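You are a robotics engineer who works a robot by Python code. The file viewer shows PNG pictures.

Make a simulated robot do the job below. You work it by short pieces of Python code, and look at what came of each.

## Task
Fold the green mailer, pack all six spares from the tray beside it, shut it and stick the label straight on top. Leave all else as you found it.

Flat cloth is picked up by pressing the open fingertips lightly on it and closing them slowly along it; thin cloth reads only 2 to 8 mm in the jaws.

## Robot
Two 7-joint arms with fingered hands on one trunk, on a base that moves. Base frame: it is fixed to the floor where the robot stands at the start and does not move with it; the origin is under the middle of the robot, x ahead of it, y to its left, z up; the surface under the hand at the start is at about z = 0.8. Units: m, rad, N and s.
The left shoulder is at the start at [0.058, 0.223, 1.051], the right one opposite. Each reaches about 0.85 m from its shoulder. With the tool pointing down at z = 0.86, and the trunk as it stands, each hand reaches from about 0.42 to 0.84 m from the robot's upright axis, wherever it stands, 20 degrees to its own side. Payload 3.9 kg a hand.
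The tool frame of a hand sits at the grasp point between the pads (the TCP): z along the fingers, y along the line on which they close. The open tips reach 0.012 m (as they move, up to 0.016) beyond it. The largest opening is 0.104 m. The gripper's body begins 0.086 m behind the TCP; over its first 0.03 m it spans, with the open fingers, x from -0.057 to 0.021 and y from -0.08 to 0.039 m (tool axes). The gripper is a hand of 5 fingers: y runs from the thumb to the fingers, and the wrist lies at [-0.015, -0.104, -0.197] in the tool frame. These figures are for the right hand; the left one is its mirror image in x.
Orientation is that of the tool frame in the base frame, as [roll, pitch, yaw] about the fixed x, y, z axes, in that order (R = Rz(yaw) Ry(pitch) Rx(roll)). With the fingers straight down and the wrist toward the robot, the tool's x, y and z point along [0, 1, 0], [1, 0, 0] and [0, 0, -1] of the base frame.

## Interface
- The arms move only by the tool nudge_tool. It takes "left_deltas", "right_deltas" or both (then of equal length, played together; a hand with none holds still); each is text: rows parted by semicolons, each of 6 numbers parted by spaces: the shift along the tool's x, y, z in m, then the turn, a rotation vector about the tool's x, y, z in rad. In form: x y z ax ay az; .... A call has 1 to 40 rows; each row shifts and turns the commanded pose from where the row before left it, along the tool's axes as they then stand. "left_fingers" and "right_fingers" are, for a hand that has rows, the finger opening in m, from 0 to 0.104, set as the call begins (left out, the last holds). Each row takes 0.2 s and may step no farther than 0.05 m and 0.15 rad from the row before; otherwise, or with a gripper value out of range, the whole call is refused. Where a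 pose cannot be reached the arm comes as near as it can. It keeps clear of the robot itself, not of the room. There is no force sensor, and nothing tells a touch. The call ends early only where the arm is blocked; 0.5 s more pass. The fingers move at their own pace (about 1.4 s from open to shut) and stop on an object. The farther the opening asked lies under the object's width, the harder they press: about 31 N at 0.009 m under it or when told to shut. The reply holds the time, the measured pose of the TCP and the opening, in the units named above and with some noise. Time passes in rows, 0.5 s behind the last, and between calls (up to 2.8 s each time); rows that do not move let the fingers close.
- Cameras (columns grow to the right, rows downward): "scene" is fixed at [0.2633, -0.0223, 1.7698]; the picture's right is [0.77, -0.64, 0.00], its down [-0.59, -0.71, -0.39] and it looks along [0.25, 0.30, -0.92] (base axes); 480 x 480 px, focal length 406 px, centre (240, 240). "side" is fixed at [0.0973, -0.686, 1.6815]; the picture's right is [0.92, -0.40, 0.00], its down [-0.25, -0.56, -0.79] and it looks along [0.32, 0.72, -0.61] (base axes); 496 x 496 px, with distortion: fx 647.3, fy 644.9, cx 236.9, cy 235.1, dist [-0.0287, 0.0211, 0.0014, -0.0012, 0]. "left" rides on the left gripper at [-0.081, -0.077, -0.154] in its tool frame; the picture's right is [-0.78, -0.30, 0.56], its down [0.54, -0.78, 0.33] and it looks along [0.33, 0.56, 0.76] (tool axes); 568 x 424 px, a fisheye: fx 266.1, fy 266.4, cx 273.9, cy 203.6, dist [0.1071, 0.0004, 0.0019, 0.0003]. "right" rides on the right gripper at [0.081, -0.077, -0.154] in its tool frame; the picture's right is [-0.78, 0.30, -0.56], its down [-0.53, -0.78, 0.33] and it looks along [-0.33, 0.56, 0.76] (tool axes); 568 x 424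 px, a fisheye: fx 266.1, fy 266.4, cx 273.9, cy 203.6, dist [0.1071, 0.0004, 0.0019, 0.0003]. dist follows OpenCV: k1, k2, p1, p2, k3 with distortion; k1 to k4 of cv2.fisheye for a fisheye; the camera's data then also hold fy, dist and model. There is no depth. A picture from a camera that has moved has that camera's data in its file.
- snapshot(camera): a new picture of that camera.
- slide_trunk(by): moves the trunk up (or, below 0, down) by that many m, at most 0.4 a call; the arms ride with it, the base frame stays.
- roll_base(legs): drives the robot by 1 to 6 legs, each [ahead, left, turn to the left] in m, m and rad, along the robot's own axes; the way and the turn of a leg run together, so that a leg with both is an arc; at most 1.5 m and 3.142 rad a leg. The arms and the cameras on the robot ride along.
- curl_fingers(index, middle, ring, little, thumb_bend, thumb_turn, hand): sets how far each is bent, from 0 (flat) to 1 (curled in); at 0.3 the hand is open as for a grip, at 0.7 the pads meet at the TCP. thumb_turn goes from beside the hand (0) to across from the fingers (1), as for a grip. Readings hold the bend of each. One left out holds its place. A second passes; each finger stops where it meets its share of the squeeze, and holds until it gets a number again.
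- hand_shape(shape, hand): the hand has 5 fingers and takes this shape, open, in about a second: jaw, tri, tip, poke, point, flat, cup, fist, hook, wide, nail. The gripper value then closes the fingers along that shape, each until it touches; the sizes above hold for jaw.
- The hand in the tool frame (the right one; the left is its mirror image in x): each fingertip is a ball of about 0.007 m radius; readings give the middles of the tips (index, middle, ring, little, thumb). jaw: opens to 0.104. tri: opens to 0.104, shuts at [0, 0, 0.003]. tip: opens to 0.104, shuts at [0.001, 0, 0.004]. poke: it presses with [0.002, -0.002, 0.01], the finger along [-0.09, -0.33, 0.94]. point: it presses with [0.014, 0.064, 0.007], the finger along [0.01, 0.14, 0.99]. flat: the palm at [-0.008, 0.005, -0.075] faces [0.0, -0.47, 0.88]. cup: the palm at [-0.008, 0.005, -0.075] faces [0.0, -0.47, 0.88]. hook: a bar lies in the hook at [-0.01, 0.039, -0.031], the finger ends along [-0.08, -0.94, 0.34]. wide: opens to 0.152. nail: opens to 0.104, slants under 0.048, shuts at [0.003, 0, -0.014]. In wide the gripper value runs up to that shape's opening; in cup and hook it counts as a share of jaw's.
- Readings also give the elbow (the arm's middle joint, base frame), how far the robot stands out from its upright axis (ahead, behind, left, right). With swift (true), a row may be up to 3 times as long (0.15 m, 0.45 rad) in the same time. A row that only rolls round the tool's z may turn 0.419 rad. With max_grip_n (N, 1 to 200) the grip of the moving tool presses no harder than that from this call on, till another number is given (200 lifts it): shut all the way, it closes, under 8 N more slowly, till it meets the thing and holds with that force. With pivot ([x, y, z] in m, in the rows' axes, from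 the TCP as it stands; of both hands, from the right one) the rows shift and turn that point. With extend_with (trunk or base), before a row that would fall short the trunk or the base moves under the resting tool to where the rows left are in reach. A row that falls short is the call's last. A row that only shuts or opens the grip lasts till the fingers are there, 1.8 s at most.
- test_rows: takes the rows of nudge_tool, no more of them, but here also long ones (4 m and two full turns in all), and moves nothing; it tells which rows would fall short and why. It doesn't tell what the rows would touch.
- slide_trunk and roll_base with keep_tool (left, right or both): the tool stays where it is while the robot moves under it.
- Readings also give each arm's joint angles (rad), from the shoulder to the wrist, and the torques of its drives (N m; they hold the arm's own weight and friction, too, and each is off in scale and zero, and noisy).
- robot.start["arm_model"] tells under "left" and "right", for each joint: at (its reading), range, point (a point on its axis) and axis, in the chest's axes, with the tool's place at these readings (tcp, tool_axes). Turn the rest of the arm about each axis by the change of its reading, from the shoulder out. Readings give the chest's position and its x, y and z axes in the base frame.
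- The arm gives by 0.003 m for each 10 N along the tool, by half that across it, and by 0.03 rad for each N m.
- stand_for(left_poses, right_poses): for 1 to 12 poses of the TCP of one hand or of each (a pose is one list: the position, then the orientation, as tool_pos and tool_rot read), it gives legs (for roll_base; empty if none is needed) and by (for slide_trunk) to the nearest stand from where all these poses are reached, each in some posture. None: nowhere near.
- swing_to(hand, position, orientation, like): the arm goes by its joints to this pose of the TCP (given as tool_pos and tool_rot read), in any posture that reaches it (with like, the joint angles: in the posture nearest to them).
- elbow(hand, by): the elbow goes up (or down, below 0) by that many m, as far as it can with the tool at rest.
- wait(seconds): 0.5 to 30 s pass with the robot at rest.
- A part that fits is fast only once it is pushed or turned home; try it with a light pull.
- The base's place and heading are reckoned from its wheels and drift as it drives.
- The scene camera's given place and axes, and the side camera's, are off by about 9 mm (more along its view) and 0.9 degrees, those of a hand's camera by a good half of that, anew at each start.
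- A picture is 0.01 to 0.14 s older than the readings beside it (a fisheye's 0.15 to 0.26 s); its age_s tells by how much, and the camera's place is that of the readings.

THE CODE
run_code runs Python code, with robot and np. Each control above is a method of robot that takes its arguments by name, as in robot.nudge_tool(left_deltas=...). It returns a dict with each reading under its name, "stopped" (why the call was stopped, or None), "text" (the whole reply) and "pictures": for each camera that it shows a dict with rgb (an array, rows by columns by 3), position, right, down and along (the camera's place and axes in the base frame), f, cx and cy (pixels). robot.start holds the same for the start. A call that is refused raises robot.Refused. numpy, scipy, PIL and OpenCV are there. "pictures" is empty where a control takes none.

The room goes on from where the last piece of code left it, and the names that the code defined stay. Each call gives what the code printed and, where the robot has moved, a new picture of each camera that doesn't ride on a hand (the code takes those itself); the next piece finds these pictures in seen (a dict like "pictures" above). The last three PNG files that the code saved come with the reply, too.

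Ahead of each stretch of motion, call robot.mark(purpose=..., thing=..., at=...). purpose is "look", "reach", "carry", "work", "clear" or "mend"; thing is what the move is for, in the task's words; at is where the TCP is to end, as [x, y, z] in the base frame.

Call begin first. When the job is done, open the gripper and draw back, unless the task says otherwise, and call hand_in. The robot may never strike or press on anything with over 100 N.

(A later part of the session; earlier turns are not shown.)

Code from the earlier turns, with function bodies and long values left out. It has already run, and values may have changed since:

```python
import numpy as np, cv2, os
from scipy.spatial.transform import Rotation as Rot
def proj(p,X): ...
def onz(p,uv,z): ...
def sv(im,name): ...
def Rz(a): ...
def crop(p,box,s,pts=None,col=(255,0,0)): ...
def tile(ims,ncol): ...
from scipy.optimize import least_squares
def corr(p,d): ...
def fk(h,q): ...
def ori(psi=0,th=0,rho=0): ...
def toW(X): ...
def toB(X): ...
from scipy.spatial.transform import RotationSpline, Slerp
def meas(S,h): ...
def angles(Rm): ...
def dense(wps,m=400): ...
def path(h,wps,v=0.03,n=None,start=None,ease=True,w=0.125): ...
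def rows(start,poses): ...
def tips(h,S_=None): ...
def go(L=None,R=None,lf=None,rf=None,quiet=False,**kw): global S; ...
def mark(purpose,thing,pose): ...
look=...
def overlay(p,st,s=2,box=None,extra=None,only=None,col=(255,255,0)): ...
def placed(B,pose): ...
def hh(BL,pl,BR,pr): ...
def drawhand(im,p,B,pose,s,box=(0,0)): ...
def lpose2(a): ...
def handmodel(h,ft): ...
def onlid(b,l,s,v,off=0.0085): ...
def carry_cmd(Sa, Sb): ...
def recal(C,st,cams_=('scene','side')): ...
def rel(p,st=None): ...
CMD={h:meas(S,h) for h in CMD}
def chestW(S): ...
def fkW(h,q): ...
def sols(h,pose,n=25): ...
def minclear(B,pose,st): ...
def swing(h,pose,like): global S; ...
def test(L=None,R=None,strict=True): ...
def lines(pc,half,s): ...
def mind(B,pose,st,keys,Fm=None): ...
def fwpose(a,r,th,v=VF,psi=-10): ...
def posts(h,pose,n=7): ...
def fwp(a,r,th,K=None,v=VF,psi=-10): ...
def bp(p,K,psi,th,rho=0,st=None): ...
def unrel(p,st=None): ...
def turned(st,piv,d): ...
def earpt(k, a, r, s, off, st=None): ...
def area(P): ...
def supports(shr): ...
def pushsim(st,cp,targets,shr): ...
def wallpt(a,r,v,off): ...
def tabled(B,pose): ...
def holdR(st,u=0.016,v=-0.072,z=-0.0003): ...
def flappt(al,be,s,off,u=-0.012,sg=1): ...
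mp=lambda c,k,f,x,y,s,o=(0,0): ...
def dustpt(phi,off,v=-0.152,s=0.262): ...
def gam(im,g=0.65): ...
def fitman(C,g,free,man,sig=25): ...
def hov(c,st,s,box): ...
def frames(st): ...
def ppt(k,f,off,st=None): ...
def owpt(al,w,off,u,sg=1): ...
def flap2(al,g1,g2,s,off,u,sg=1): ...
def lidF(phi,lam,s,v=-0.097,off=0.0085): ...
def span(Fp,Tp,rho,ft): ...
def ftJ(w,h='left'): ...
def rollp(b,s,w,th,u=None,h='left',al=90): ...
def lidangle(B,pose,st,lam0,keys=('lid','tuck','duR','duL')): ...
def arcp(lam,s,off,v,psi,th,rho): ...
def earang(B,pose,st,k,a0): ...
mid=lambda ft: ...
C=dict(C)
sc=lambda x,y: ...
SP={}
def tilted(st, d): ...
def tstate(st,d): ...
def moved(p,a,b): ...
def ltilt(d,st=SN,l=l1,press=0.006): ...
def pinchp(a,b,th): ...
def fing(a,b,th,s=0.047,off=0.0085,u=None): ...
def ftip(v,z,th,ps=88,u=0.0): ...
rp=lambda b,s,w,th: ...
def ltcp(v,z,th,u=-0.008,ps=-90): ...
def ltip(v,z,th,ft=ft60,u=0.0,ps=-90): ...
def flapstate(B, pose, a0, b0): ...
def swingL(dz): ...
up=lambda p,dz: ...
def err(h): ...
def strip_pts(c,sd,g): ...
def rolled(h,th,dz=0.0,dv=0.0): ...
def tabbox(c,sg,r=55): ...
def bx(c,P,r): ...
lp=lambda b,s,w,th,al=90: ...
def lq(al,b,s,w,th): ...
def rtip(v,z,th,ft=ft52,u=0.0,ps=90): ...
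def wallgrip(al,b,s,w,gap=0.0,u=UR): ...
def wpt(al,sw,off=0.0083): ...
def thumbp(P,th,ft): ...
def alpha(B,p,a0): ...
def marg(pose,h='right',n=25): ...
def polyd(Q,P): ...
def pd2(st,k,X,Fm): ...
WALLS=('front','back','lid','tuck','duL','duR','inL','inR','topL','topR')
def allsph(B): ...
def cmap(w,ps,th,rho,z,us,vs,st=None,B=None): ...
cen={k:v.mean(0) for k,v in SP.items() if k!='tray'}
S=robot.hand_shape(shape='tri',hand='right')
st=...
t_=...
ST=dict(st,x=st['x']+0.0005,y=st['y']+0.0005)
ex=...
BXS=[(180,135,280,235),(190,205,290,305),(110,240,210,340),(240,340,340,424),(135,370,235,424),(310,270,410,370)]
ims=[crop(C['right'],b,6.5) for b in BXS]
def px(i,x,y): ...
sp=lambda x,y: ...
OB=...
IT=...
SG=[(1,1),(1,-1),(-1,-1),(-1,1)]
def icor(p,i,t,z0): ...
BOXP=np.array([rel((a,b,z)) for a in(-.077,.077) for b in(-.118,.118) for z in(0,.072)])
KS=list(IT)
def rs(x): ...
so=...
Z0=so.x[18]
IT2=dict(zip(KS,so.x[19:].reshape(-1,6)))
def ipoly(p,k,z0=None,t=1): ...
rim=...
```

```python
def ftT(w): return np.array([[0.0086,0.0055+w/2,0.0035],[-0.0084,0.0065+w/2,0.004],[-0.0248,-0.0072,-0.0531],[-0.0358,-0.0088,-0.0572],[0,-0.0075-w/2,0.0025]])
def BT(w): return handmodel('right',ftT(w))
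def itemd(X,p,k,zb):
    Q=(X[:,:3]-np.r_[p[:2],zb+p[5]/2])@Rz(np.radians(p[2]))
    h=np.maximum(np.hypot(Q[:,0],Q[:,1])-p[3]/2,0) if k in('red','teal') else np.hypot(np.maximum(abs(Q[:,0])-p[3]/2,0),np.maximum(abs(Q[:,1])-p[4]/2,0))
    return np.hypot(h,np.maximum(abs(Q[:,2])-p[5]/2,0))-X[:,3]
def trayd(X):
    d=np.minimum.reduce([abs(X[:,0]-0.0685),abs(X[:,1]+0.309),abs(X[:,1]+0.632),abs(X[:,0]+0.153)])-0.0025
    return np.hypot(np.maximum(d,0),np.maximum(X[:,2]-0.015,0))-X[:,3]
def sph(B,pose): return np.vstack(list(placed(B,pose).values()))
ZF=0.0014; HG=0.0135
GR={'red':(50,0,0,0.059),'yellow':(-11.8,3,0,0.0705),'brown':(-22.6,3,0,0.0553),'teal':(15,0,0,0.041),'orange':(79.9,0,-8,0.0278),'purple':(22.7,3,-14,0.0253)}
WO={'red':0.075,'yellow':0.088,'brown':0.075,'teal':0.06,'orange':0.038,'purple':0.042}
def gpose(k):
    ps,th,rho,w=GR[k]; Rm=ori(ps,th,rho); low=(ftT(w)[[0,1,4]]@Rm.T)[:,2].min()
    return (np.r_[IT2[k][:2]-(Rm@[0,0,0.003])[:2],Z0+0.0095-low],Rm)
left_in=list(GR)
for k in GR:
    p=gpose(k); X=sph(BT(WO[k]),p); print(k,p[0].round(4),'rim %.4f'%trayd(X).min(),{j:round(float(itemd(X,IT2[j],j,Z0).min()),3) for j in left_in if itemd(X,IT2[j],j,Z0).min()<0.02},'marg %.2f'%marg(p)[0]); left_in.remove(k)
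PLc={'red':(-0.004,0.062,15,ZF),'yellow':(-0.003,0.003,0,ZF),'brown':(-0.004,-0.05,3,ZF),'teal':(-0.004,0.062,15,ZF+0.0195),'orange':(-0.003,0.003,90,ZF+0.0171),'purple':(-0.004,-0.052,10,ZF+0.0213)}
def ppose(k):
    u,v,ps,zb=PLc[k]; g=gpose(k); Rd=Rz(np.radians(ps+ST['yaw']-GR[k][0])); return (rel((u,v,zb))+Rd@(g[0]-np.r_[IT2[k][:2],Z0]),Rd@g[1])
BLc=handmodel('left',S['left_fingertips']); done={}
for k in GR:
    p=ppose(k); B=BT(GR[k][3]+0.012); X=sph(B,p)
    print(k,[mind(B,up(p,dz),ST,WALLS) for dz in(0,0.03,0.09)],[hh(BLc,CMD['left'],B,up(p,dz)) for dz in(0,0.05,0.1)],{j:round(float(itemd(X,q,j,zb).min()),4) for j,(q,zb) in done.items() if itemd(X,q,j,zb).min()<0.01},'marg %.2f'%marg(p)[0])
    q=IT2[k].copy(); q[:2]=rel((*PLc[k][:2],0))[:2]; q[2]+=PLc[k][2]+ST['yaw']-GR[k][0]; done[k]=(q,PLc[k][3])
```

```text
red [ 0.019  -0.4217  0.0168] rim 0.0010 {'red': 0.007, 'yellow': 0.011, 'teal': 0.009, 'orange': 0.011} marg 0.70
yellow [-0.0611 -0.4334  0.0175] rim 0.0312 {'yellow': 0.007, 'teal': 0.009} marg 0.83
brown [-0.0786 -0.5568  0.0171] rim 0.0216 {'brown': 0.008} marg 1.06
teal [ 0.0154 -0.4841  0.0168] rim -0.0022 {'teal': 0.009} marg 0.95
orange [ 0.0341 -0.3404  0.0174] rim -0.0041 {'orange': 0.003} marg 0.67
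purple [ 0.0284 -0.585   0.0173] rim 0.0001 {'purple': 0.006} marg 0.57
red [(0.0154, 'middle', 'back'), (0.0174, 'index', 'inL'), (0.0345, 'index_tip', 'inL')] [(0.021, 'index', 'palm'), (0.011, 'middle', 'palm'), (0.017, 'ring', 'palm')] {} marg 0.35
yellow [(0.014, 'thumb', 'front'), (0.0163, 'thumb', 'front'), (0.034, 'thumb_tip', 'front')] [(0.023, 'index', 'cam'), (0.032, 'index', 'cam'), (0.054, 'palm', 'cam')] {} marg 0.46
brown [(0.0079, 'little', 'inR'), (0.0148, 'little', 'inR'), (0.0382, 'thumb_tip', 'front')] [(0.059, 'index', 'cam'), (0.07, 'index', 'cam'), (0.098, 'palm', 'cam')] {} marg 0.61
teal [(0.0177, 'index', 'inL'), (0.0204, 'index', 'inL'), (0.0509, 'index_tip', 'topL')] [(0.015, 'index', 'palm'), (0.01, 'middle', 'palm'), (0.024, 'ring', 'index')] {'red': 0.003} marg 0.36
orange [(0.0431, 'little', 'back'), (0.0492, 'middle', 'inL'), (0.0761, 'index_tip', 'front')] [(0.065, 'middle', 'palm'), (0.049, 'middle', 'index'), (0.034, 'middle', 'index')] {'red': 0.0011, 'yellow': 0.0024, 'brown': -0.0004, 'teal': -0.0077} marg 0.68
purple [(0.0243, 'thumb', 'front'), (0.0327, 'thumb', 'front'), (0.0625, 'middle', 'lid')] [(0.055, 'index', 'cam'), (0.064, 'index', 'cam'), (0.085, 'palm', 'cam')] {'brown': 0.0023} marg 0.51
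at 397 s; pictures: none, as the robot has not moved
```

```python
DZ={k:0 for k in GR}; DY={k:0 for k in GR}
def gpose(k,approach=False):
    ps,th,rho,w=GR[k]; Rm=ori(ps,th,rho); low=(ftT(w)[[0,1,4]]@Rm.T)[:,2].min()
    return (np.r_[IT2[k][:2]-(Rm@[0,0,0.003])[:2],Z0+0.0095-low+DZ[k]]+Rz(np.radians(ps))@[DY[k],0,0],Rm)
def chk(k):
    p=gpose(k); X=sph(BT(WO[k]),p); return ('rim %.4f'%trayd(X).min(),'self %.4f'%itemd(X,IT2[k],k,Z0).min(),'m %.2f'%marg(p)[0],((ftT(GR[k][3])[[0,1,4]]@p[1].T+p[0])[:,2]-Z0).round(4))
for th in(0,6,12):
    for rho in(-8,-14):
        for dz in(0,0.002):
            GR['orange']=(79.9,th,rho,0.0278); DZ['orange']=dz; DY['orange']=-0.001; print(th,rho,dz,chk('orange'))
for g in[(15,8,0),(30,6,0),(-30,4,0)]:
    GR['teal']=g+(0.041,); WO['teal']=0.056; print(g,chk('teal'))
for g in[(50,0,0),(52,4,0)]:
    GR['red']=g+(0.059,); WO['red']=0.072; print(g,chk('red'))
for g in[(22.7,3,-14),(22.7,8,-14)]:
    GR['purple']=g+(0.0253,); WO['purple']=0.04; print(g,chk('purple'))
```

```text
0 -8 0 ('rim -0.0031', 'self 0.0021', 'm 0.66', array([0.0095, 0.0114, 0.0117]))
0 -8 0.002 ('rim -0.0031', 'self 0.0021', 'm 0.67', array([0.0115, 0.0134, 0.0137]))
0 -14 0 ('rim -0.0031', 'self 0.0021', 'm 0.85', array([0.0095, 0.0131, 0.0126]))
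0 -14 0.002 ('rim -0.0031', 'self 0.0021', 'm 0.85', array([0.0115, 0.0151, 0.0146]))
6 -8 0 ('rim -0.0031', 'self 0.0022', 'm 0.56', array([0.0116, 0.0136, 0.0095]))
6 -8 0.002 ('rim -0.0025', 'self 0.0022', 'm 0.57', array([0.0136, 0.0156, 0.0115]))
6 -14 0 ('rim -0.0032', 'self 0.0023', 'm 0.77', array([0.0107, 0.0144, 0.0095]))
6 -14 0.002 ('rim -0.0029', 'self 0.0023', 'm 0.77', array([0.0127, 0.0164, 0.0115]))
12 -8 0 ('rim -0.0006', 'self 0.0019', 'm 0.42', array([0.0158, 0.0179, 0.0095]))
12 -8 0.002 ('rim 0.0010', 'self 0.0019', 'm 0.43', array([0.0178, 0.0199, 0.0115]))
12 -14 0 ('rim -0.0013', 'self 0.0021', 'm 0.68', array([0.015 , 0.0188, 0.0095]))
12 -14 0.002 ('rim 0.0002', 'self 0.0021', 'm 0.68', array([0.017 , 0.0208, 0.0115]))
(15, 8, 0) ('rim 0.0067', 'self 0.0063', 'm 1.03', array([0.016 , 0.0157, 0.0095]))
(30, 6, 0) ('rim 0.0051', 'self 0.0065', 'm 0.78', array([0.0142, 0.0138, 0.0095]))
(-30, 4, 0) ('rim 0.0054', 'self 0.0065', 'm 1.19', array([0.0123, 0.0118, 0.0095]))
(50, 0, 0) ('rim 0.0011', 'self 0.0054', 'm 0.70', array([0.01  , 0.0095, 0.011 ]))
(52, 4, 0) ('rim 0.0061', 'self 0.0053', 'm 0.65', array([0.0135, 0.0131, 0.0095]))
(22.7, 3, -14) ('rim 0.0003', 'self 0.0054', 'm 0.57', array([0.0095, 0.0132, 0.0105]))
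(22.7, 8, -14) ('rim 0.0035', 'self 0.0054', 'm 0.61', array([0.0118, 0.0155, 0.0095]))
at 397 s; pictures: none, as the robot has not moved
```

```python
GR['red']=(52,2.5,0,0.059); WO['red']=0.073; GR['teal']=(25,4,0,0.041); WO['teal']=0.055; GR['purple']=(22.7,7,-13,0.0253); WO['purple']=0.039
GR['yellow']=(-11.8,2,0,0.0705); GR['brown']=(-22.6,2,0,0.0553); GR['orange']=(79.9,5,-8,0.0278)
NM={'red':'red tin (spare)','yellow':'yellow seal kit (spare)','brown':'brown box (spare)','teal':'teal tin (spare)','orange':'orange box (spare)','purple':'purple box (spare)'}
k='red'; g=gpose(k); print(chk(k))
Ra=path('right',[up(g,0.04),g],v=0.02)
test(R=Ra); mark('reach',NM[k],g); go(R=Ra,rf=WO[k],quiet=True); print(err('right').round(4),(tips('right')[[0,1,4]]).round(4))
go(R=[g],rf=0.03,max_grip_n=12); print(np.array(S['right_fingertips']).round(4))
look(('right',),n=1); sv(gam(crop(C['right'],(100,100,400,380),4),0.8),'a.png')
```

```text
('rim 0.0040', 'self 0.0059', 'm 0.65', array([0.0116, 0.0112, 0.0095]))
[-0.0013  0.0003  0.0017] [[ 0.0381 -0.3819  0.016 ]
 [ 0.0517 -0.3929  0.0159]
 [-0.009  -0.4567  0.0141]]
t 400.0 stopped None chest [-0.569  0.016  0.389] [-0.305, 0.086]
left [-0.0484  0.2181  0.137 ] [-88.6  18.1  -0.2] err mm [-1.  -0.7  2. ] mrad [-3.  3.  3.] w 0.049 jaw [0.51, 0.51, 0.5, 0.51, 0.51, 1.0] 
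   q [1.066, 0.822, -0.983, 1.314, 2.091, -1.304, -1.279] tau [14.42, 4.32, 6.95, 2.42, 0.95, 0.24, 0.0] elb [-0.33  0.47  0.28]
right [ 0.0175 -0.4217  0.0184] [51.9  2.4 -0. ] err mm [-1.4  0.1  1.5] mrad [-2.  1. -1.] w 0.0498 tri [0.51, 0.51, 0.99, 0.99, 0.52, 1.0] 
   q [1.389, 0.878, -1.923, 0.717, -0.485, 0.944, 1.63] tau [18.06, 1.97, 3.9, -1.79, 0.77, 0.0, 0.06] elb [-0.31 -0.45  0.34]
[[ 0.0093  0.032   0.0041]
 [-0.0089  0.0319  0.0036]
 [-0.0248 -0.0065 -0.0611]
 [-0.036  -0.0063 -0.0667]
 [-0.0002 -0.0338  0.0027]]
at 400 s; pictures: scene, side, a.png
```

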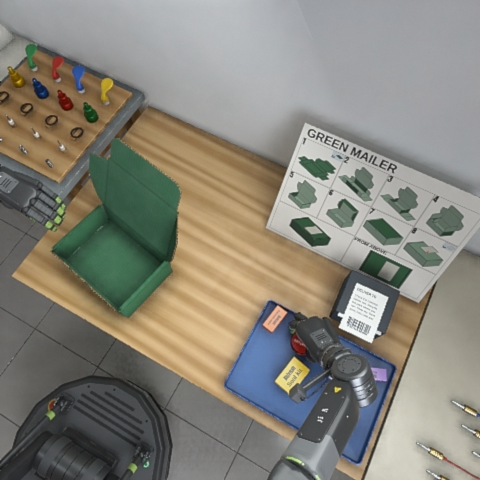

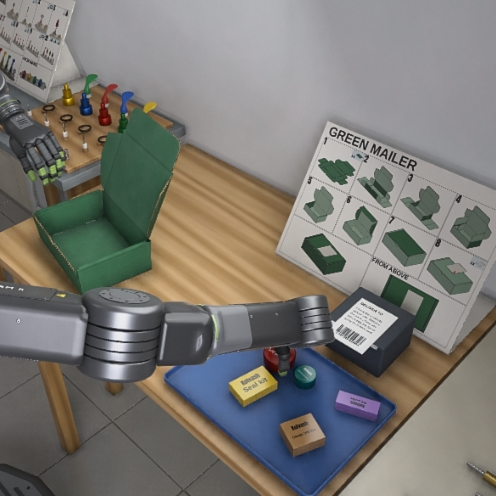

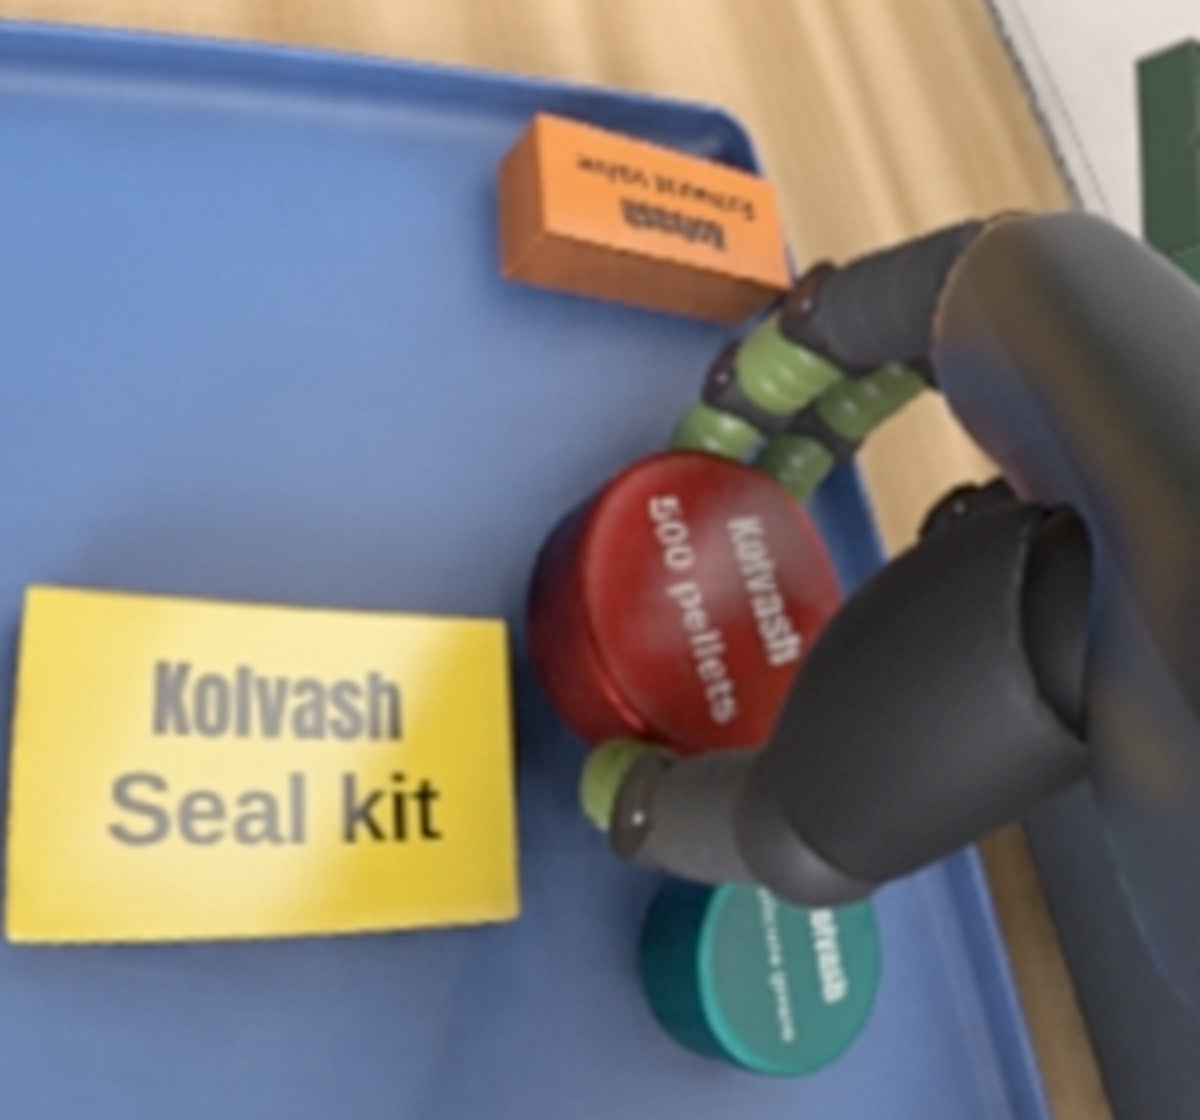

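```python
def ppose(k,g=None):
    u,v,ps,zb=PLc[k]; g=g or gpose(k); Rd=Rz(np.radians(ps+ST['yaw']-GR[k][0])); return (rel((u,v,zb))+Rd@(g[0]-np.r_[IT2[k][:2],Z0]),Rd@g[1])
def slerp2(a,b,t): return Slerp([0,1],Rot.from_matrix([a,b]))(t).as_matrix()
def withitem(B,k,g):
    p=IT2[k]; P=ipoly(p,k,t=0)[:(15 if k in('red','teal') else 4)]; P=np.vstack([P,P+[0,0,p[5]]]); return dict(B,item=np.c_[(P-g[0])@g[1],np.full(len(P),0.0005)])
def arc(g,p,zt=0.112):
    # from the tray pose g to the box pose p
    a=rel((-0.012,-0.135,zt)); m=g[0]*0.55+a*0.45; m[2]=0.098
    return [(g[0]+[0,0,0.028]+(a-g[0])*[.012,.012,0],g[1]),(g[0]*0.85+a*0.15+[0,0,0.043],slerp2(g[1],p[1],0.1)),(m,slerp2(g[1],p[1],0.35)),(a,slerp2(g[1],p[1],0.8)),
            (p[0]*[1,1,0]+(a-p[0])*[.22,.22,0]+[0,0,zt-0.006],slerp2(g[1],p[1],0.97)),(p[0]*[1,1,0]+[0,0,0.075],p[1]),p]
def timed(wps,start,v=0.044,slow0=(0.008,0.02,0.032),slow1=(0.03,0.022,0.014,0.007,0.003),w=0.12):
    PP,RR=dense([start]+list(wps),800)
    c=np.r_[0,np.cumsum(np.maximum(np.linalg.norm(np.diff(PP,axis=0),axis=1),(RR[:-1].inv()*RR[1:]).magnitude()/w*v)+1e-9)]
    rest=c[-1]-sum(slow0)-sum(slow1); n=max(int(np.ceil(rest/v)),1); k=np.cumsum(list(slow0)+[rest/n]*n+list(slow1)); i=np.arange(len(c)); k=np.interp(k,c,i)
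    return [(np.array([np.interp(x,i,PP[:,j]) for j in range(3)]),Slerp(i,RR)(min(x,i[-1])).as_matrix()) for x in k]
def carry(k,L=None,run=True):
    gm=(meas(S,'right')[0],CMD['right'][1]); p=ppose(k,gm); p=up(p,-0.0008)
    Ra=timed(arc(CMD['right'],p),CMD['right']); B=withitem(handmodel('right',S['right_fingertips']),k,gm)
    d=[mind(B,q,ST,WALLS) for q in Ra]; lp=(L or [CMD['left']])[-1]
    print(k,len(Ra),'box',min(d),'left',min(hh(BLc,lp,B,q) for q in Ra[-10:]),'tray',[round(float(min([trayd(sph(B,q)).min()]+[itemd(sph(B,q),IT2[j],j,Z0).min() for j in GR if j!=k and j not in PACKED])),3) for q in Ra[:6]])
    assert min(d)[0]>0.006
    test(L=L,R=Ra)
    if run: mark('carry',NM[k],p); go(L=L,R=Ra,quiet=True); print('err',err('right').round(4),'w',S['right_gripper_width']); PACKED.append(k)
PACKED=[]
PLc['brown']=(-0.004,-0.048,8,ZF); PLc['red']=(-0.004,0.064,15,ZF); PLc['yellow']=(-0.003,0.006,0,ZF)
lpark=ltcp(0.2,0.15,18,-0.045,-80); La=path('left',[lpark],n=6)
carry('red',La)
look(('left','right'),n=2); sv(tile([gam(crop(C['left'],(120,30,420,330),3.2),0.7),gam(crop(C['right'],(100,60,420,380),3),0.7)],2),'a.png')
```

```text
red 21 box (0.0149, 'index', 'inL') left (0.047, 'index', 'cam') tray [0.011, 0.015, 0.029, 0.04, 0.051, 0.062]
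right hand would fall short: row 10, 11, 12, 13, 14, 15, 16 (row 10: joint 5, 7 at its end (1 is at the shoulder); short by 0.02 m and 0.035 rad; another posture of the arm reaches the last pose; with extend_with the robot looks for a place from which the rows are in reach)
Traceback (most recent call last):
  File "code219", line 27, in <module>
    carry('red',La)
    ~~~~~^^^^^^^^^^
  File "code219", line 22, in carry
    test(L=L,R=Ra)
    ~~~~^^^^^^^^^^
  File "code49", line 11, in test
    if strict and not ok: raise RuntimeError('out of reach')
                          ^^^^^^^^^^^^^^^^^^^^^^^^^^^^^^^^^^
RuntimeError: out of reach
at 400 s; pictures: scene, side
```

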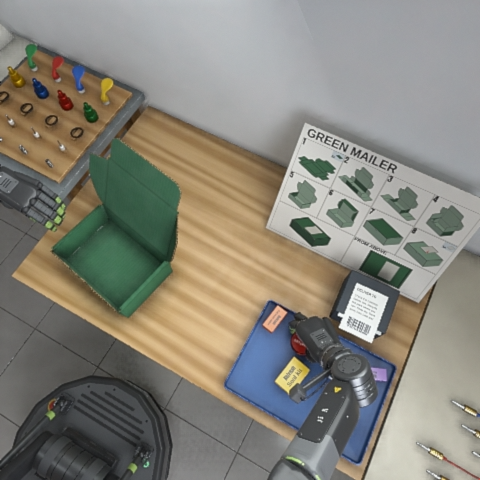

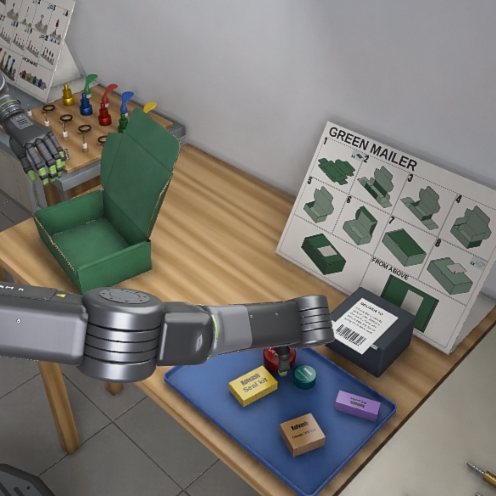

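```python
RG=np.array(robot.start['arm_model']['right']['range'])
def br(pose,h='right',n=25):
    o=sols(h,pose,n); out={}
    for m,q in o:
        key=('+' if q[5]>0 else '-')
        out.setdefault(key,[]).append((m,q))
    return out
def showbr(name,pose,h='right',q3s=(-2.3,-1.9,-1.5,-1.1)):
    b=br(pose,h)
    for key in b:
        s=''
        for t in q3s:
            m,q=min(b[key],key=lambda x:abs(x[1][2]-t)); s+=' | %s %.2f'%(np.round(q[[1,2,4,5,6]],1).tolist(),m)
        print(name,key,s)
for ps in(15,30,45,60): showbr('box v.06 psi%d'%ps,bp((-0.004,0.06,0.017),(0,0,0),ps,2.5))
for ps in(0,30,90): showbr('box v0 psi%d z.1'%ps,bp((-0.004,0.0,0.1),(0,0,0),ps,2.5))
for k in GR: showbr(k,gpose(k))
```

```text
box v.06 psi15 +  | [-0.2, -2.2, -2.2, 0.9, -1.3] 0.21 | [-0.1, -1.9, -2.4, 1.1, -1.5] 0.33 | [-0.0, -1.5, -2.7, 1.3, -1.8] 0.14 | [-0.1, -1.1, -3.0, 1.4, -2.1] -0.17
box v.06 psi15 -  | [-0.2, -2.2, 1.0, -0.9, 1.8] 0.21 | [-0.1, -1.9, 0.7, -1.1, 1.6] 0.33 | [-0.0, -1.5, 0.4, -1.3, 1.3] 0.36 | [-0.1, -1.1, 0.1, -1.4, 1.1] 0.30
box v.06 psi30 +  | [-0.1, -2.2, -2.2, 0.7, -1.5] 0.28 | [0.0, -1.9, -2.4, 1.0, -1.8] 0.41 | [0.0, -1.5, -2.6, 1.1, -2.0] 0.22 | [-0.0, -1.1, -2.9, 1.2, -2.3] -0.02
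box v.06 psi30 -  | [-0.1, -2.2, 0.9, -0.7, 1.6] 0.28 | [0.0, -1.9, 0.7, -1.0, 1.4] 0.41 | [0.0, -1.5, 0.5, -1.1, 1.1] 0.44 | [-0.0, -1.1, 0.3, -1.2, 0.8] 0.38
box v.06 psi45 +  | [-0.1, -2.2, -2.2, 0.5, -1.8] 0.32 | [0.1, -1.9, -2.3, 0.8, -2.1] 0.47 | [0.1, -1.5, -2.5, 0.9, -2.3] 0.38 | [0.0, -1.1, -2.7, 1.1, -2.6] 0.18
box v.06 psi45 -  | [-0.1, -2.2, 0.9, -0.5, 1.4] 0.32 | [0.1, -1.9, 0.8, -0.8, 1.1] 0.47 | [0.1, -1.5, 0.7, -0.9, 0.8] 0.50 | [0.0, -1.1, 0.5, -1.1, 0.5] 0.43
box v.06 psi60 +  | [-0.0, -2.2, -1.9, 0.3, -2.3] 0.32 | [0.1, -1.9, -2.1, 0.6, -2.5] 0.48 | [0.1, -1.5, -2.2, 0.8, -2.7] 0.26 | [0.1, -1.1, -2.4, 1.0, -3.0] 0.04
box v.06 psi60 -  | [-0.0, -2.2, 1.2, -0.3, 0.9] 0.32 | [0.1, -1.9, 1.1, -0.6, 0.6] 0.50 | [0.1, -1.5, 0.9, -0.8, 0.4] 0.53 | [0.1, -1.1, 0.7, -1.0, 0.2] 0.46
box v0 psi0 z.1 +  | [-0.1, -2.2, -2.0, 1.1, -1.1] 0.30 | [0.1, -1.9, -2.3, 1.4, -1.3] 0.45 | [0.1, -1.5, -2.6, 1.6, -1.6] 0.30 | [0.0, -1.1, -2.9, 1.7, -1.9] -0.08
box v0 psi0 z.1 -  | [-0.1, -2.2, 1.2, -1.1, 2.0] 0.30 | [0.1, -1.9, 0.9, -1.4, 1.8] 0.45 | [0.1, -1.5, 0.6, -1.6, 1.6] 0.39 | [0.0, -1.1, 0.2, -1.7, 1.3] 0.26
box v0 psi30 z.1 +  | [0.1, -2.2, -2.2, 0.8, -1.5] 0.32 | [0.2, -1.9, -2.3, 1.0, -1.8] 0.56 | [0.3, -1.5, -2.5, 1.2, -2.0] 0.39 | [0.2, -1.1, -2.7, 1.4, -2.3] 0.17
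box v0 psi30 z.1 -  | [0.1, -2.2, 1.0, -0.8, 1.7] 0.32 | [0.2, -1.9, 0.8, -1.0, 1.4] 0.62 | [0.3, -1.5, 0.7, -1.2, 1.1] 0.66 | [0.2, -1.1, 0.4, -1.4, 0.9] 0.58
box v0 psi90 z.1 +  | [0.2, -2.2, -0.6, 0.5, 2.3] 0.32 | [0.3, -1.9, -1.1, 0.6, 2.6] 0.42 | [0.3, -1.5, -1.5, 0.9, 2.7] 0.33 | [0.3, -1.1, -1.8, 1.1, 2.7] 0.35
box v0 psi90 z.1 -  | [0.2, -2.2, 2.6, -0.5, -0.9] 0.27 | [0.3, -1.9, 2.0, -0.6, -0.6] 0.69 | [0.3, -1.5, 1.6, -0.9, -0.5] 0.71 | [0.3, -1.1, 1.4, -1.1, -0.5] 0.65
red +  | [0.8, -2.2, -0.2, 0.9, 1.5] 0.32 | [0.9, -1.9, -0.5, 1.0, 1.6] 0.65 | [0.9, -1.5, -0.8, 1.0, 1.7] 0.65 | [0.9, -1.1, -1.1, 1.1, 1.8] 0.65
red -  | [0.8, -2.2, 3.0, -0.9, -1.6] -0.11 | [0.9, -1.9, 2.6, -1.0, -1.5] 0.23 | [0.9, -1.5, 2.3, -1.0, -1.4] 0.55 | [0.9, -1.1, 2.0, -1.1, -1.4] 0.65
yellow +  | [1.2, -2.2, -2.4, 0.5, -1.9] 0.32 | [1.3, -1.9, -2.4, 0.6, -2.0] 0.46 | [1.3, -1.5, -2.4, 0.7, -2.1] 0.47 | [1.3, -1.1, -2.4, 0.7, -2.2] 0.47
yellow -  | [1.2, -2.2, 0.7, -0.5, 1.3] 0.32 | [1.3, -1.9, 0.7, -0.6, 1.1] 0.69 | [1.3, -1.5, 0.7, -0.7, 1.0] 0.84 | [1.3, -1.1, 0.8, -0.7, 0.9] 0.84
brown +  | [1.3, -2.2, -2.2, 0.4, -2.1] 0.32 | [1.4, -1.9, -2.2, 0.5, -2.2] 0.68 | [1.4, -1.5, -2.2, 0.5, -2.3] 0.68 | [1.4, -1.1, -2.2, 0.6, -2.3] 0.67
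brown -  | [1.3, -2.2, 1.0, -0.4, 1.0] 0.32 | [1.4, -1.9, 1.0, -0.5, 0.9] 0.69 | [1.4, -1.5, 1.0, -0.5, 0.9] 1.07 | [1.4, -1.1, 0.9, -0.6, 0.8] 1.07
teal +  | [1.0, -2.2, -0.2, 0.6, 1.8] 0.32 | [1.0, -1.9, -0.6, 0.6, 2.0] 0.69 | [1.0, -1.5, -0.9, 0.7, 2.2] 0.85 | [1.0, -1.1, -1.2, 0.8, 2.2] 0.77
teal -  | [1.0, -2.2, 2.9, -0.6, -1.3] -0.04 | [1.0, -1.9, 2.5, -0.6, -1.1] 0.34 | [1.0, -1.5, 2.2, -0.7, -1.0] 0.64 | [1.0, -1.1, 2.0, -0.8, -0.9] 0.85
orange +  | [0.7, -2.2, -0.1, 1.1, 1.1] 0.32 | [0.7, -1.9, -0.5, 1.1, 1.2] 0.59 | [0.7, -1.5, -0.8, 1.2, 1.3] 0.59 | [0.7, -1.1, -1.1, 1.3, 1.4] 0.59
orange -  | [0.7, -2.2, 3.0, -1.1, -2.0] -0.16 | [0.7, -1.9, 2.7, -1.1, -1.9] 0.19 | [0.7, -1.5, 2.3, -1.2, -1.8] 0.52 | [0.7, -1.1, 2.0, -1.3, -1.8] 0.59
purple +  | [1.0, -2.2, 0.0, 0.6, 1.5] 0.32 | [1.0, -1.9, -0.4, 0.6, 1.7] 0.57 | [1.0, -1.5, -0.7, 0.6, 1.8] 0.57 | [1.0, -1.1, -1.1, 0.7, 1.9] 0.57
purple -  | [1.0, -2.2, -3.1, -0.6, -1.6] -0.25 | [1.0, -1.9, 2.8, -0.6, -1.5] 0.09 | [1.0, -1.5, 2.4, -0.6, -1.4] 0.45 | [1.0, -1.1, 2.1, -0.7, -1.3] 0.57
at 400 s; pictures: none, as the robot has not moved
```

```python
def chestW_(): return chestW(S)
def fkW(h,q):
    cP,cRR=chestW(S); p,Rm,_,_=fk(h,q); return (cP+cRR@p,cRR@Rm)
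def near(pose,q0,h='right',key=None,n=60):
    o=[x for x in sols(h,pose,n) if x[0]>0.1 and (key is None or (x[1][5]>0)==(key=='+'))]
    return min(o,key=lambda x:np.linalg.norm(x[1]-q0))
k='red'; gm=(meas(S,'right')[0],CMD['right'][1]); B=withitem(handmodel('right',S['right_fingertips']),k,gm); pr=ppose(k,gm)
a0=(CMD['right'][0]+[-0.012,0.04,0.095],CMD['right'][1]); q0=near(a0,np.array(S['right_joint angles']),key='+')[1]; print(q0.round(2))
for e,q3 in[((pr[0]*[1,1,0]+[-0.008,-0.02,0.135],pr[1]),-1.9),((pr[0]*[1,1,0]+[-0.008,-0.02,0.135],pr[1]),-1.6)]:
    m,q1=min([x for x in sols('right',e,60) if x[1][5]<0],key=lambda x:abs(x[1][2]-q3)); print(round(m,2),q1.round(2))
    for t in np.linspace(0,1,11):
        p=fkW('right',q0+(q1-q0)*t); print('  %.1f'%t,p[0].round(3),np.round(angles(p[1])),mind(B,p,ST,WALLS),hh(BLc,lpark,B,p)[0])
```

```text
[ 1.7   1.02 -2.04  1.12 -0.68  0.87  1.95]
0.41 [ 1.7   0.01 -1.89  1.47  0.98 -1.21  1.62]
  0.0 [ 0.007 -0.382  0.112] [52.  2. -0.] (0.2376, 'index', 'duR') 0.557
  0.1 [ 0.063 -0.302  0.141] [51. 14. -3.] (0.1647, 'index', 'duR') 0.489
  0.2 [ 0.104 -0.227  0.172] [47. 23. -3.] (0.1177, 'index', 'duR') 0.432
  0.3 [ 0.132 -0.159  0.2  ] [42. 31. -1.] (0.0659, 'index', 'tuck') 0.38
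  0.4 [ 0.148 -0.098  0.218] [34. 35.  4.] (0.0243, 'item', 'tuck') 0.331
  0.5 [ 0.152 -0.045  0.226] [25. 36.  9.] (-0.0017, 'thumb', 'tuck') 0.286
  0.6 [0.143 0.002 0.222] [17. 33. 13.] (-0.008, 'little', 'tuck') 0.239
  0.7 [0.121 0.043 0.206] [11. 27. 14.] (-0.01, 'middle', 'tuck') 0.192
  0.8 [0.083 0.077 0.183] [ 7. 20. 12.] (-0.0087, 'middle', 'tuck') 0.147
  0.9 [0.032 0.102 0.158] [ 5. 11.  7.] (0.0199, 'middle', 'lid') 0.105
  1.0 [-0.032  0.117  0.135] [ 4.  2. -0.] (0.061, 'item', 'topL') 0.085
0.45 [ 1.46  0.05 -1.58  1.47  0.75 -1.42  1.44]
  0.0 [ 0.007 -0.382  0.112] [52.  2. -0.] (0.2376, 'index', 'duR') 0.557
  0.1 [ 0.067 -0.304  0.138] [51. 14. -4.] (0.1672, 'index', 'duR') 0.491
  0.2 [ 0.112 -0.23   0.167] [48. 24. -7.] (0.1225, 'index', 'duR') 0.436
  0.3 [ 0.142 -0.164  0.192] [43. 32. -6.] (0.0729, 'index', 'tuck') 0.39
  0.4 [ 0.16  -0.107  0.21 ] [35. 38. -2.] (0.04, 'index', 'tuck') 0.339
  0.5 [ 0.164 -0.057  0.217] [25. 40.  3.] (0.0098, 'thumb', 'tuck') 0.279
  0.6 [ 0.155 -0.013  0.212] [16. 37.  8.] (-0.01, 'thumb', 'tuck') 0.224
  0.7 [0.132 0.028 0.196] [ 9. 31. 10.] (-0.0105, 'middle', 'tuck') 0.176
  0.8 [0.092 0.064 0.174] [ 5. 23.  9.] (-0.0087, 'index', 'tuck') 0.137
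  0.9 [0.037 0.094 0.152] [ 3. 13.  6.] (0.0125, 'middle', 'lid') 0.109
  1.0 [-0.032  0.117  0.135] [ 4.  2. -0.] (0.061, 'item', 'topL') 0.085
at 400 s; pictures: none, as the robot has not moved
```

```python
a0=(CMD['right'][0]+[-0.03,0.03,0.075],CMD['right'][1]); q0=near(a0,np.array(S['right_joint angles']),key='+')[1]; print(q0.round(2))
for e,q3 in[((np.array([-0.07,-0.15,0.13]),ori(25,6)),-1.9),((np.array([-0.07,-0.17,0.13]),ori(30,10)),-2.0)]:
    m,q1=min([x for x in sols('right',e,60) if x[1][5]<0],key=lambda x:abs(x[1][2]-q3)); print(round(m,2),q1.round(2))
    for t in np.linspace(0,1,11):
        p=fkW('right',q0+(q1-q0)*t); X=sph(B,p); print('  %.1f'%t,p[0].round(3),np.round(angles(p[1])),mind(B,p,ST,WALLS+('outR',)),'umax %.3f'%(X[:,0]+X[:,3]).max())
```

```text
[ 1.67  1.07 -2.04  1.16 -0.67  0.84  1.91]
0.45 [ 1.66  0.97 -1.89  2.06  0.84 -0.79  1.  ]
  0.0 [-0.011 -0.392  0.092] [52.  2. -0.] (0.2495, 'index', 'duR') umax 0.045
  0.1 [ 0.017 -0.341  0.113] [52. 12. -3.] (0.2001, 'index', 'duR') umax 0.062
  0.2 [ 0.038 -0.298  0.136] [51. 21. -5.] (0.1591, 'index', 'duR') umax 0.079
  0.3 [ 0.052 -0.262  0.157] [48. 27. -5.] (0.1292, 'index', 'duR') umax 0.093
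  0.4 [ 0.06  -0.234  0.173] [43. 32. -5.] (0.1079, 'index', 'duR') umax 0.101
  0.5 [ 0.061 -0.213  0.182] [38. 33. -3.] (0.0916, 'item', 'duR') umax 0.103
  0.6 [ 0.054 -0.195  0.183] [32. 32. -1.] (0.0735, 'item', 'duR') umax 0.098
  0.7 [ 0.038 -0.18   0.176] [28. 29.  1.] (0.0578, 'item', 'duR') umax 0.084
  0.8 [ 0.013 -0.167  0.163] [25. 23.  1.] (0.0408, 'index', 'duR') umax 0.063
  0.9 [-0.024 -0.157  0.146] [24. 15.  1.] (0.0338, 'index', 'duR') umax 0.032
  1.0 [-0.07 -0.15  0.13] [25.  6. -0.] (0.0475, 'index', 'duR') umax -0.010
0.45 [ 1.72  1.06 -1.99  2.06  0.82 -0.61  0.9 ]
  0.0 [-0.011 -0.392  0.092] [52.  2. -0.] (0.2495, 'index', 'duR') umax 0.045
  0.1 [ 0.011 -0.346  0.111] [53. 12. -3.] (0.2046, 'index', 'duR') umax 0.058
  0.2 [ 0.028 -0.307  0.131] [52. 20. -5.] (0.1669, 'index', 'duR') umax 0.069
  0.3 [ 0.039 -0.274  0.15 ] [50. 26. -6.] (0.1376, 'index', 'duR') umax 0.079
  0.4 [ 0.045 -0.249  0.165] [46. 30. -6.] (0.1159, 'index', 'duR') umax 0.085
  0.5 [ 0.046 -0.229  0.174] [42. 32. -5.] (0.0988, 'index', 'duR') umax 0.086
  0.6 [ 0.039 -0.213  0.176] [37. 32. -3.] (0.0842, 'index', 'duR') umax 0.082
  0.7 [ 0.025 -0.2    0.171] [33. 29. -2.] (0.0701, 'index', 'duR') umax 0.070
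  0.8 [ 0.003 -0.188  0.16 ] [30. 25. -1.] (0.059, 'index', 'duR') umax 0.050
  0.9 [-0.029 -0.178  0.146] [29. 18. -0.] (0.0537, 'index', 'duR') umax 0.024
  1.0 [-0.07 -0.17  0.13] [30. 10. -0.] (0.0629, 'index', 'duR') umax -0.013
at 400 s; pictures: none, as the robot has not moved
```

```python
qs=np.array(S['right_joint angles']); cP,cRR=chestW(S)
def solve_arm(P,q3,w3,q0):
    f=lambda x: fkW('right',np.r_[x[0],x[1],q3,x[2],w3])[0]-P
    x=least_squares(f,q0[[0,1,3]]).x; return np.r_[x[0],x[1],q3,x[2],w3]
base=timed(arc(CMD['right'],up(pr,-0.0008),zt=0.118),CMD['right'])
for i0,i1,q3,q5m in[(2,13,-2.0,None),(2,13,-2.1,None),(2,14,-2.0,0.0),(2,13,-1.9,0.3),(2,13,-2.15,-0.3)]:
    qa=min([x for x in sols('right',base[i0],80) if x[1][5]>0],key=lambda x:abs(x[1][2]-q3))[1]; qb=min([x for x in sols('right',base[i1],80) if x[1][5]<0],key=lambda x:abs(x[1][2]-q3))[1]
    Ra=list(base); q=qa
    for i in range(i0+1,i1):
        t=(i-i0)/(i1-i0); w3=qa[4:]+(qb[4:]-qa[4:])*t
        if q5m is not None: d=(q5m-(qa[4]+qb[4])/2)*np.sin(np.pi*t); w3=w3+[d,0,-d]
        q=solve_arm(base[i][0],qa[2]+(qb[2]-qa[2])*t,w3,q); Ra[i]=(base[i][0],fkW('right',q)[1])
    st_=[(Rot.from_matrix(a[1]).inv()*Rot.from_matrix(b[1])).magnitude() for a,b in zip(Ra,Ra[1:])]
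    print(i0,i1,q3,q5m,'maxturn %.2f'%max(st_),[np.round(angles(p[1])).astype(int).tolist() for p in Ra[i0:i1+1:2]],min(mind(B,p,ST,WALLS) for p in Ra))
    print(robot.test_rows(right_deltas=rows(CMD['right'],Ra))['text'].split('\n')[0][:200])
```

```text
2 13 -2.0 None maxturn 0.19 [[49, 2, 0], [39, 19, 7], [24, 23, 19], [14, 18, 26], [12, 10, 23], [11, 4, 9]] (0.0149, 'index', 'inL')
every row is in reach
2 13 -2.1 None maxturn 0.19 [[49, 2, 0], [38, 18, 8], [23, 22, 20], [14, 16, 28], [12, 8, 24], [11, 3, 9]] (0.0149, 'index', 'inL')
every row is in reach
2 14 -2.0 0.0 maxturn 0.18 [[49, 2, 0], [40, 17, 6], [27, 22, 18], [16, 20, 28], [12, 13, 29], [12, 7, 18], [5, 2, 0]] (0.0149, 'index', 'inL')
every row is in reach
2 13 -1.9 0.3 maxturn 0.21 [[49, 2, 0], [40, 22, 6], [25, 26, 17], [16, 19, 23], [15, 10, 20], [13, 4, 7]] (0.0149, 'index', 'inL')
every row is in reach
2 13 -2.15 -0.3 maxturn 0.24 [[49, 2, 0], [37, 12, 7], [24, 18, 20], [11, 17, 32], [6, 10, 32], [9, 5, 13]] (0.0149, 'index', 'inL')
every row is in reach
at 400 s; pictures: scene, side
```

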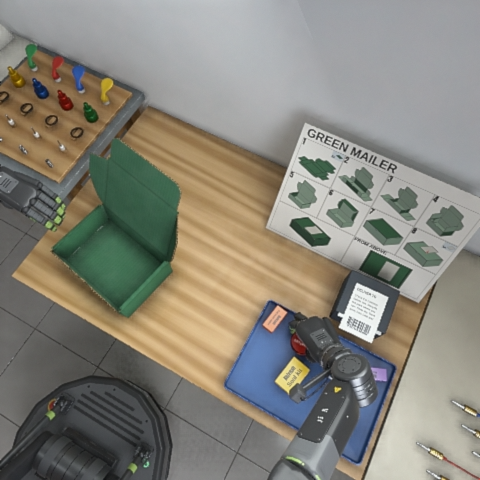

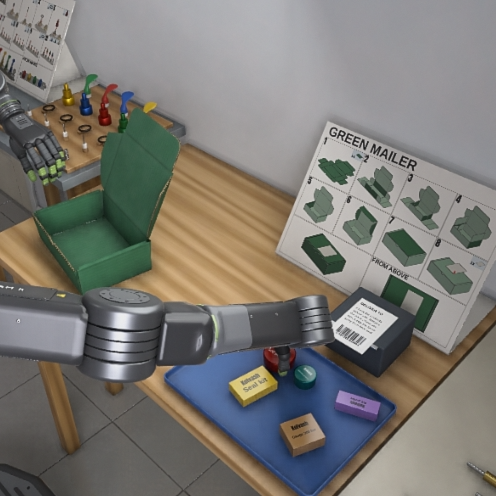

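```python
i0,i1,q3=2,13,-2.0
qa=min([x for x in sols('right',base[i0],80) if x[1][5]>0],key=lambda x:abs(x[1][2]-q3))[1]; qb=min([x for x in sols('right',base[i1],80) if x[1][5]<0],key=lambda x:abs(x[1][2]-q3))[1]
W_=list(base); q=qa
for i in range(i0+1,i1):
    t=(i-i0)/(i1-i0); q=solve_arm(base[i][0],qa[2]+(qb[2]-qa[2])*t,qa[4:]+(qb[4:]-qa[4:])*t,q); W_[i]=(base[i][0],fkW('right',q)[1])
Ra=timed(W_,CMD['right'],w=0.135)
st_=[(Rot.from_matrix(a[1]).inv()*Rot.from_matrix(b[1])).magnitude() for a,b in zip(Ra,Ra[1:])]
print(len(Ra),max(st_),[mind(B,p,ST,WALLS)[0] for p in Ra],min(hh(BLc,lpark,B,p) for p in Ra))
La=path('left',[lpark],n=6)
test(L=La,R=Ra); mark('carry',NM['red'],Ra[-1]); go(L=La,R=Ra); PACKED.append('red')
look(('left','right'),n=2); sv(tile([gam(crop(C['left'],(120,30,420,330),3.2),0.7),gam(crop(C['right'],(100,60,420,380),3),0.7)],2),'a.png')
```

```text
22 0.13367314892906365 [0.2943, 0.2849, 0.2583, 0.2327, 0.2066, 0.1775, 0.1431, 0.1063, 0.0719, 0.0432, 0.0244, 0.0279, 0.0219, 0.0386, 0.0475, 0.0476, 0.0243, 0.0167, 0.0149, 0.0149, 0.0149, 0.0149] (0.047, 'index', 'cam')
t 405.0 stopped None chest [-0.57   0.018  0.39 ] [-0.305, 0.086]
left [-0.0381  0.2786  0.1503] [-91.2  18.1  -0.1] err mm [-1.   1.4  0.3] mrad [-1.  2.  1.] w 0.049 jaw [0.51, 0.51, 0.5, 0.51, 0.51, 1.0] 
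   q [1.133, 0.824, -0.974, 1.114, 2.135, -1.489, -1.426] tau [15.09, 4.06, 6.39, 2.06, 1.01, 0.05, -0.01] elb [-0.32  0.47  0.29]
right [-0.0261  0.1405  0.0167] [ 3.6  2.3 -0.3] err mm [-1.7  3.7  1. ] mrad [-6.  4. -2.] w 0.0489 tri [0.51, 0.51, 1.0, 1.0, 0.51, 1.0] 
   q [1.33, -0.065, -1.796, 1.234, 0.656, -1.187, 1.545] tau [18.81, -2.04, 5.03, 1.5, -0.72, 0.12, 0.11] elb [-0.22 -0.16  0.3 ]
at 405 s; pictures: scene, side, a.png
```

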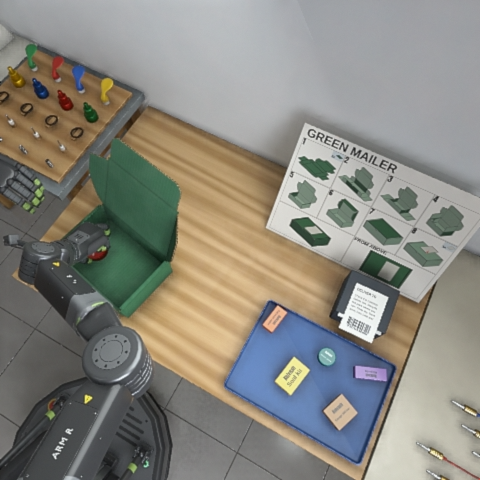

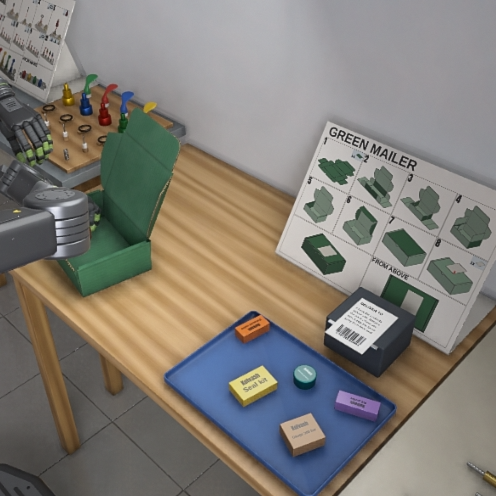

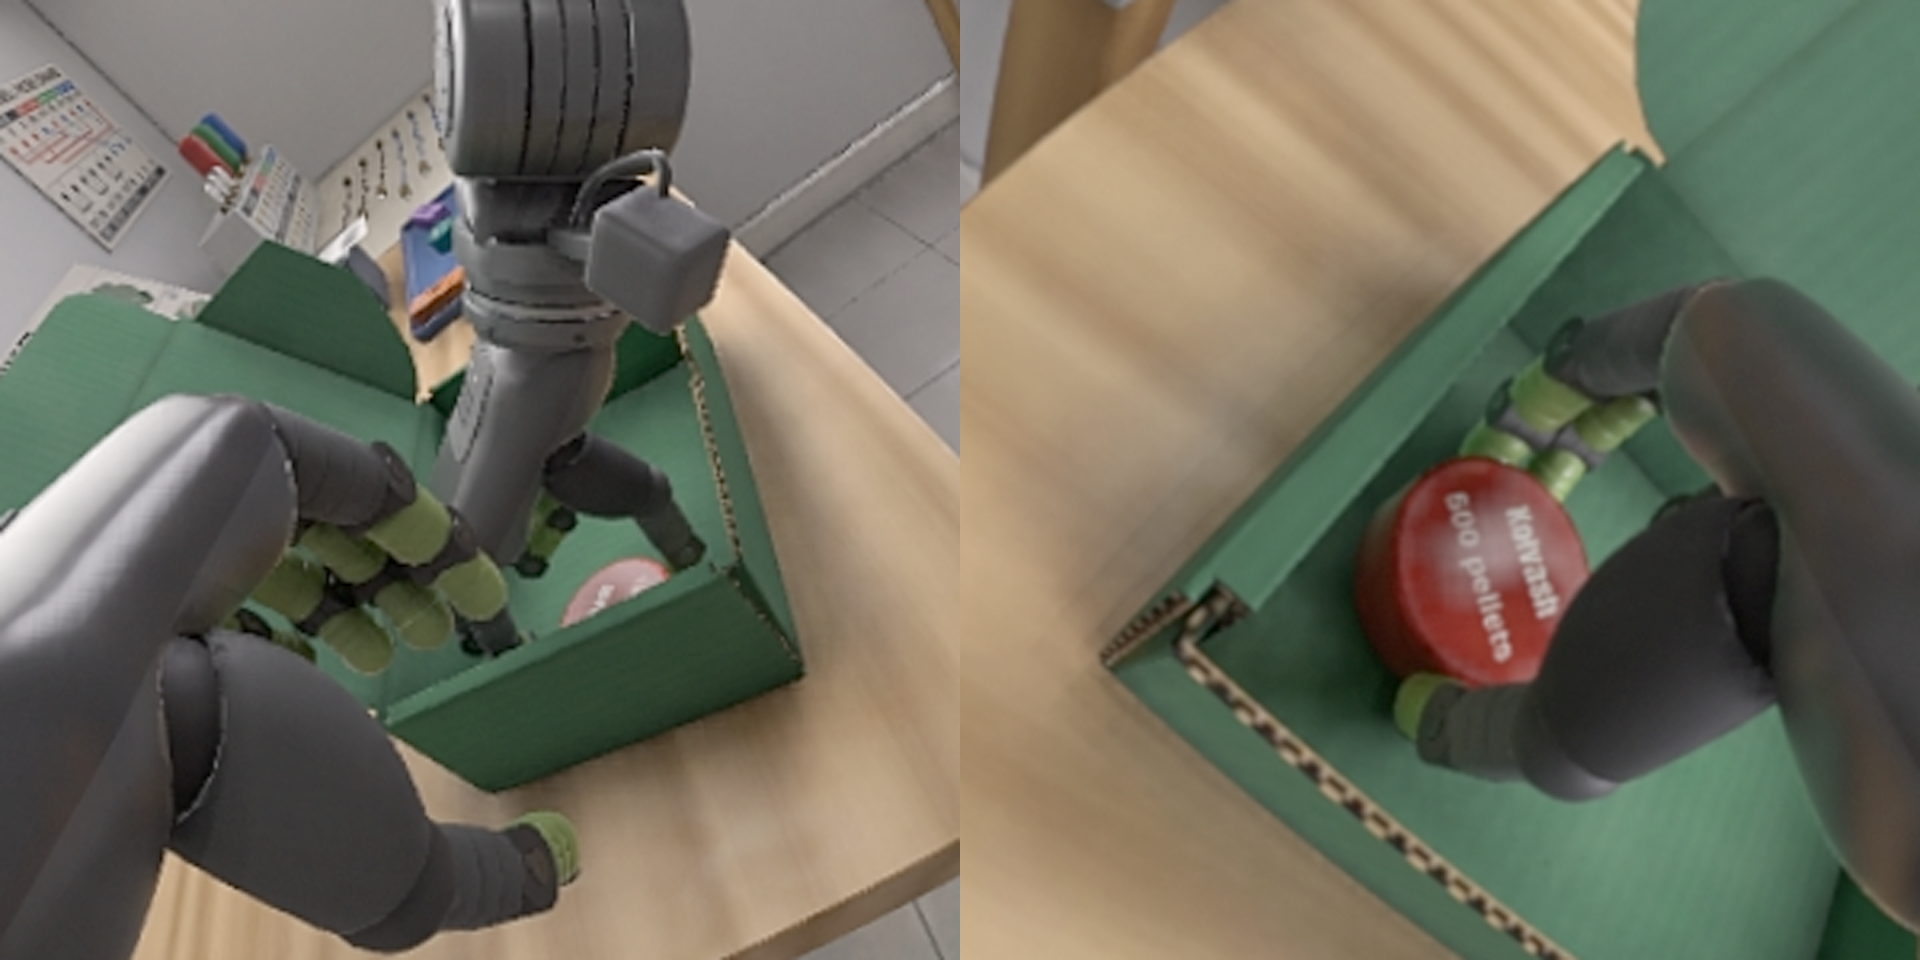

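```python
def fetch(k,wrel,stop_above=None,run=True):
    g=gpose(k); p=CMD['right']; W_=arc(g,p)[::-1][1:]+[g]
    if stop_above: W_=W_[:-2]+[up(g,stop_above)]
    Ra=timed(W_,p,slow0=(0.008,0.02,0.03),slow1=(0.03,0.02,0.01,0.004))
    one=wrel<=WO[k]; w1=WO[k] if one else wrel
    d=[mind(BT(w1),q,ST,WALLS) for q in [meas(S,'right')]+Ra]
    print(k,len(Ra),'box',min(d),'tray',[round(float(min([trayd(sph(BT(WO[k]),q)).min()]+[itemd(sph(BT(WO[k]),q),IT2[j],j,Z0).min() for j in GR if j not in PACKED])),3) for q in Ra[-7:]])
    assert min(d)[0]>0.005
    test(R=Ra)
    if not run: return
    n=next(i for i,q in enumerate(Ra) if q[0][2]>0.088)+1
    mark('clear',NM[PACKED[-1]],Ra[n-1]); go(R=[p,p]+Ra[:n],rf=w1,quiet=True)
    mark('reach',NM[k],Ra[-1]); go(R=Ra[n:],rf=WO[k],quiet=True); print('err',err('right').round(4))
def grip(k,N=12):
    go(R=[CMD['right']],rf=max(GR[k][3]-0.025,0),max_grip_n=N,quiet=True); f=np.array(S['right_fingertips']); print(k,'w',S['right_gripper_width'],f[[0,1,4]].round(4).tolist(),'err',err('right').round(4),S['right_joint angles'])
WO['yellow']=0.085
fetch('yellow',0.07)
look(('right','left'),n=2)
ims=[overlay(C['right'],None,3,(100,80,420,400),extra=[ipoly(IT2[k],k) for k in GR if k not in PACKED]),gam(crop(C['left'],(120,30,420,330),3.2),0.7)]
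sv(tile(ims,2),'a.png')
```

```text
yellow 20 box (0.0104, 'index', 'inL') tray [0.061, 0.051, 0.036, 0.022, 0.008, 0.005, 0.005]
err [-0.0025 -0.0003  0.0023]
at 413 s; pictures: scene, side, a.png
```

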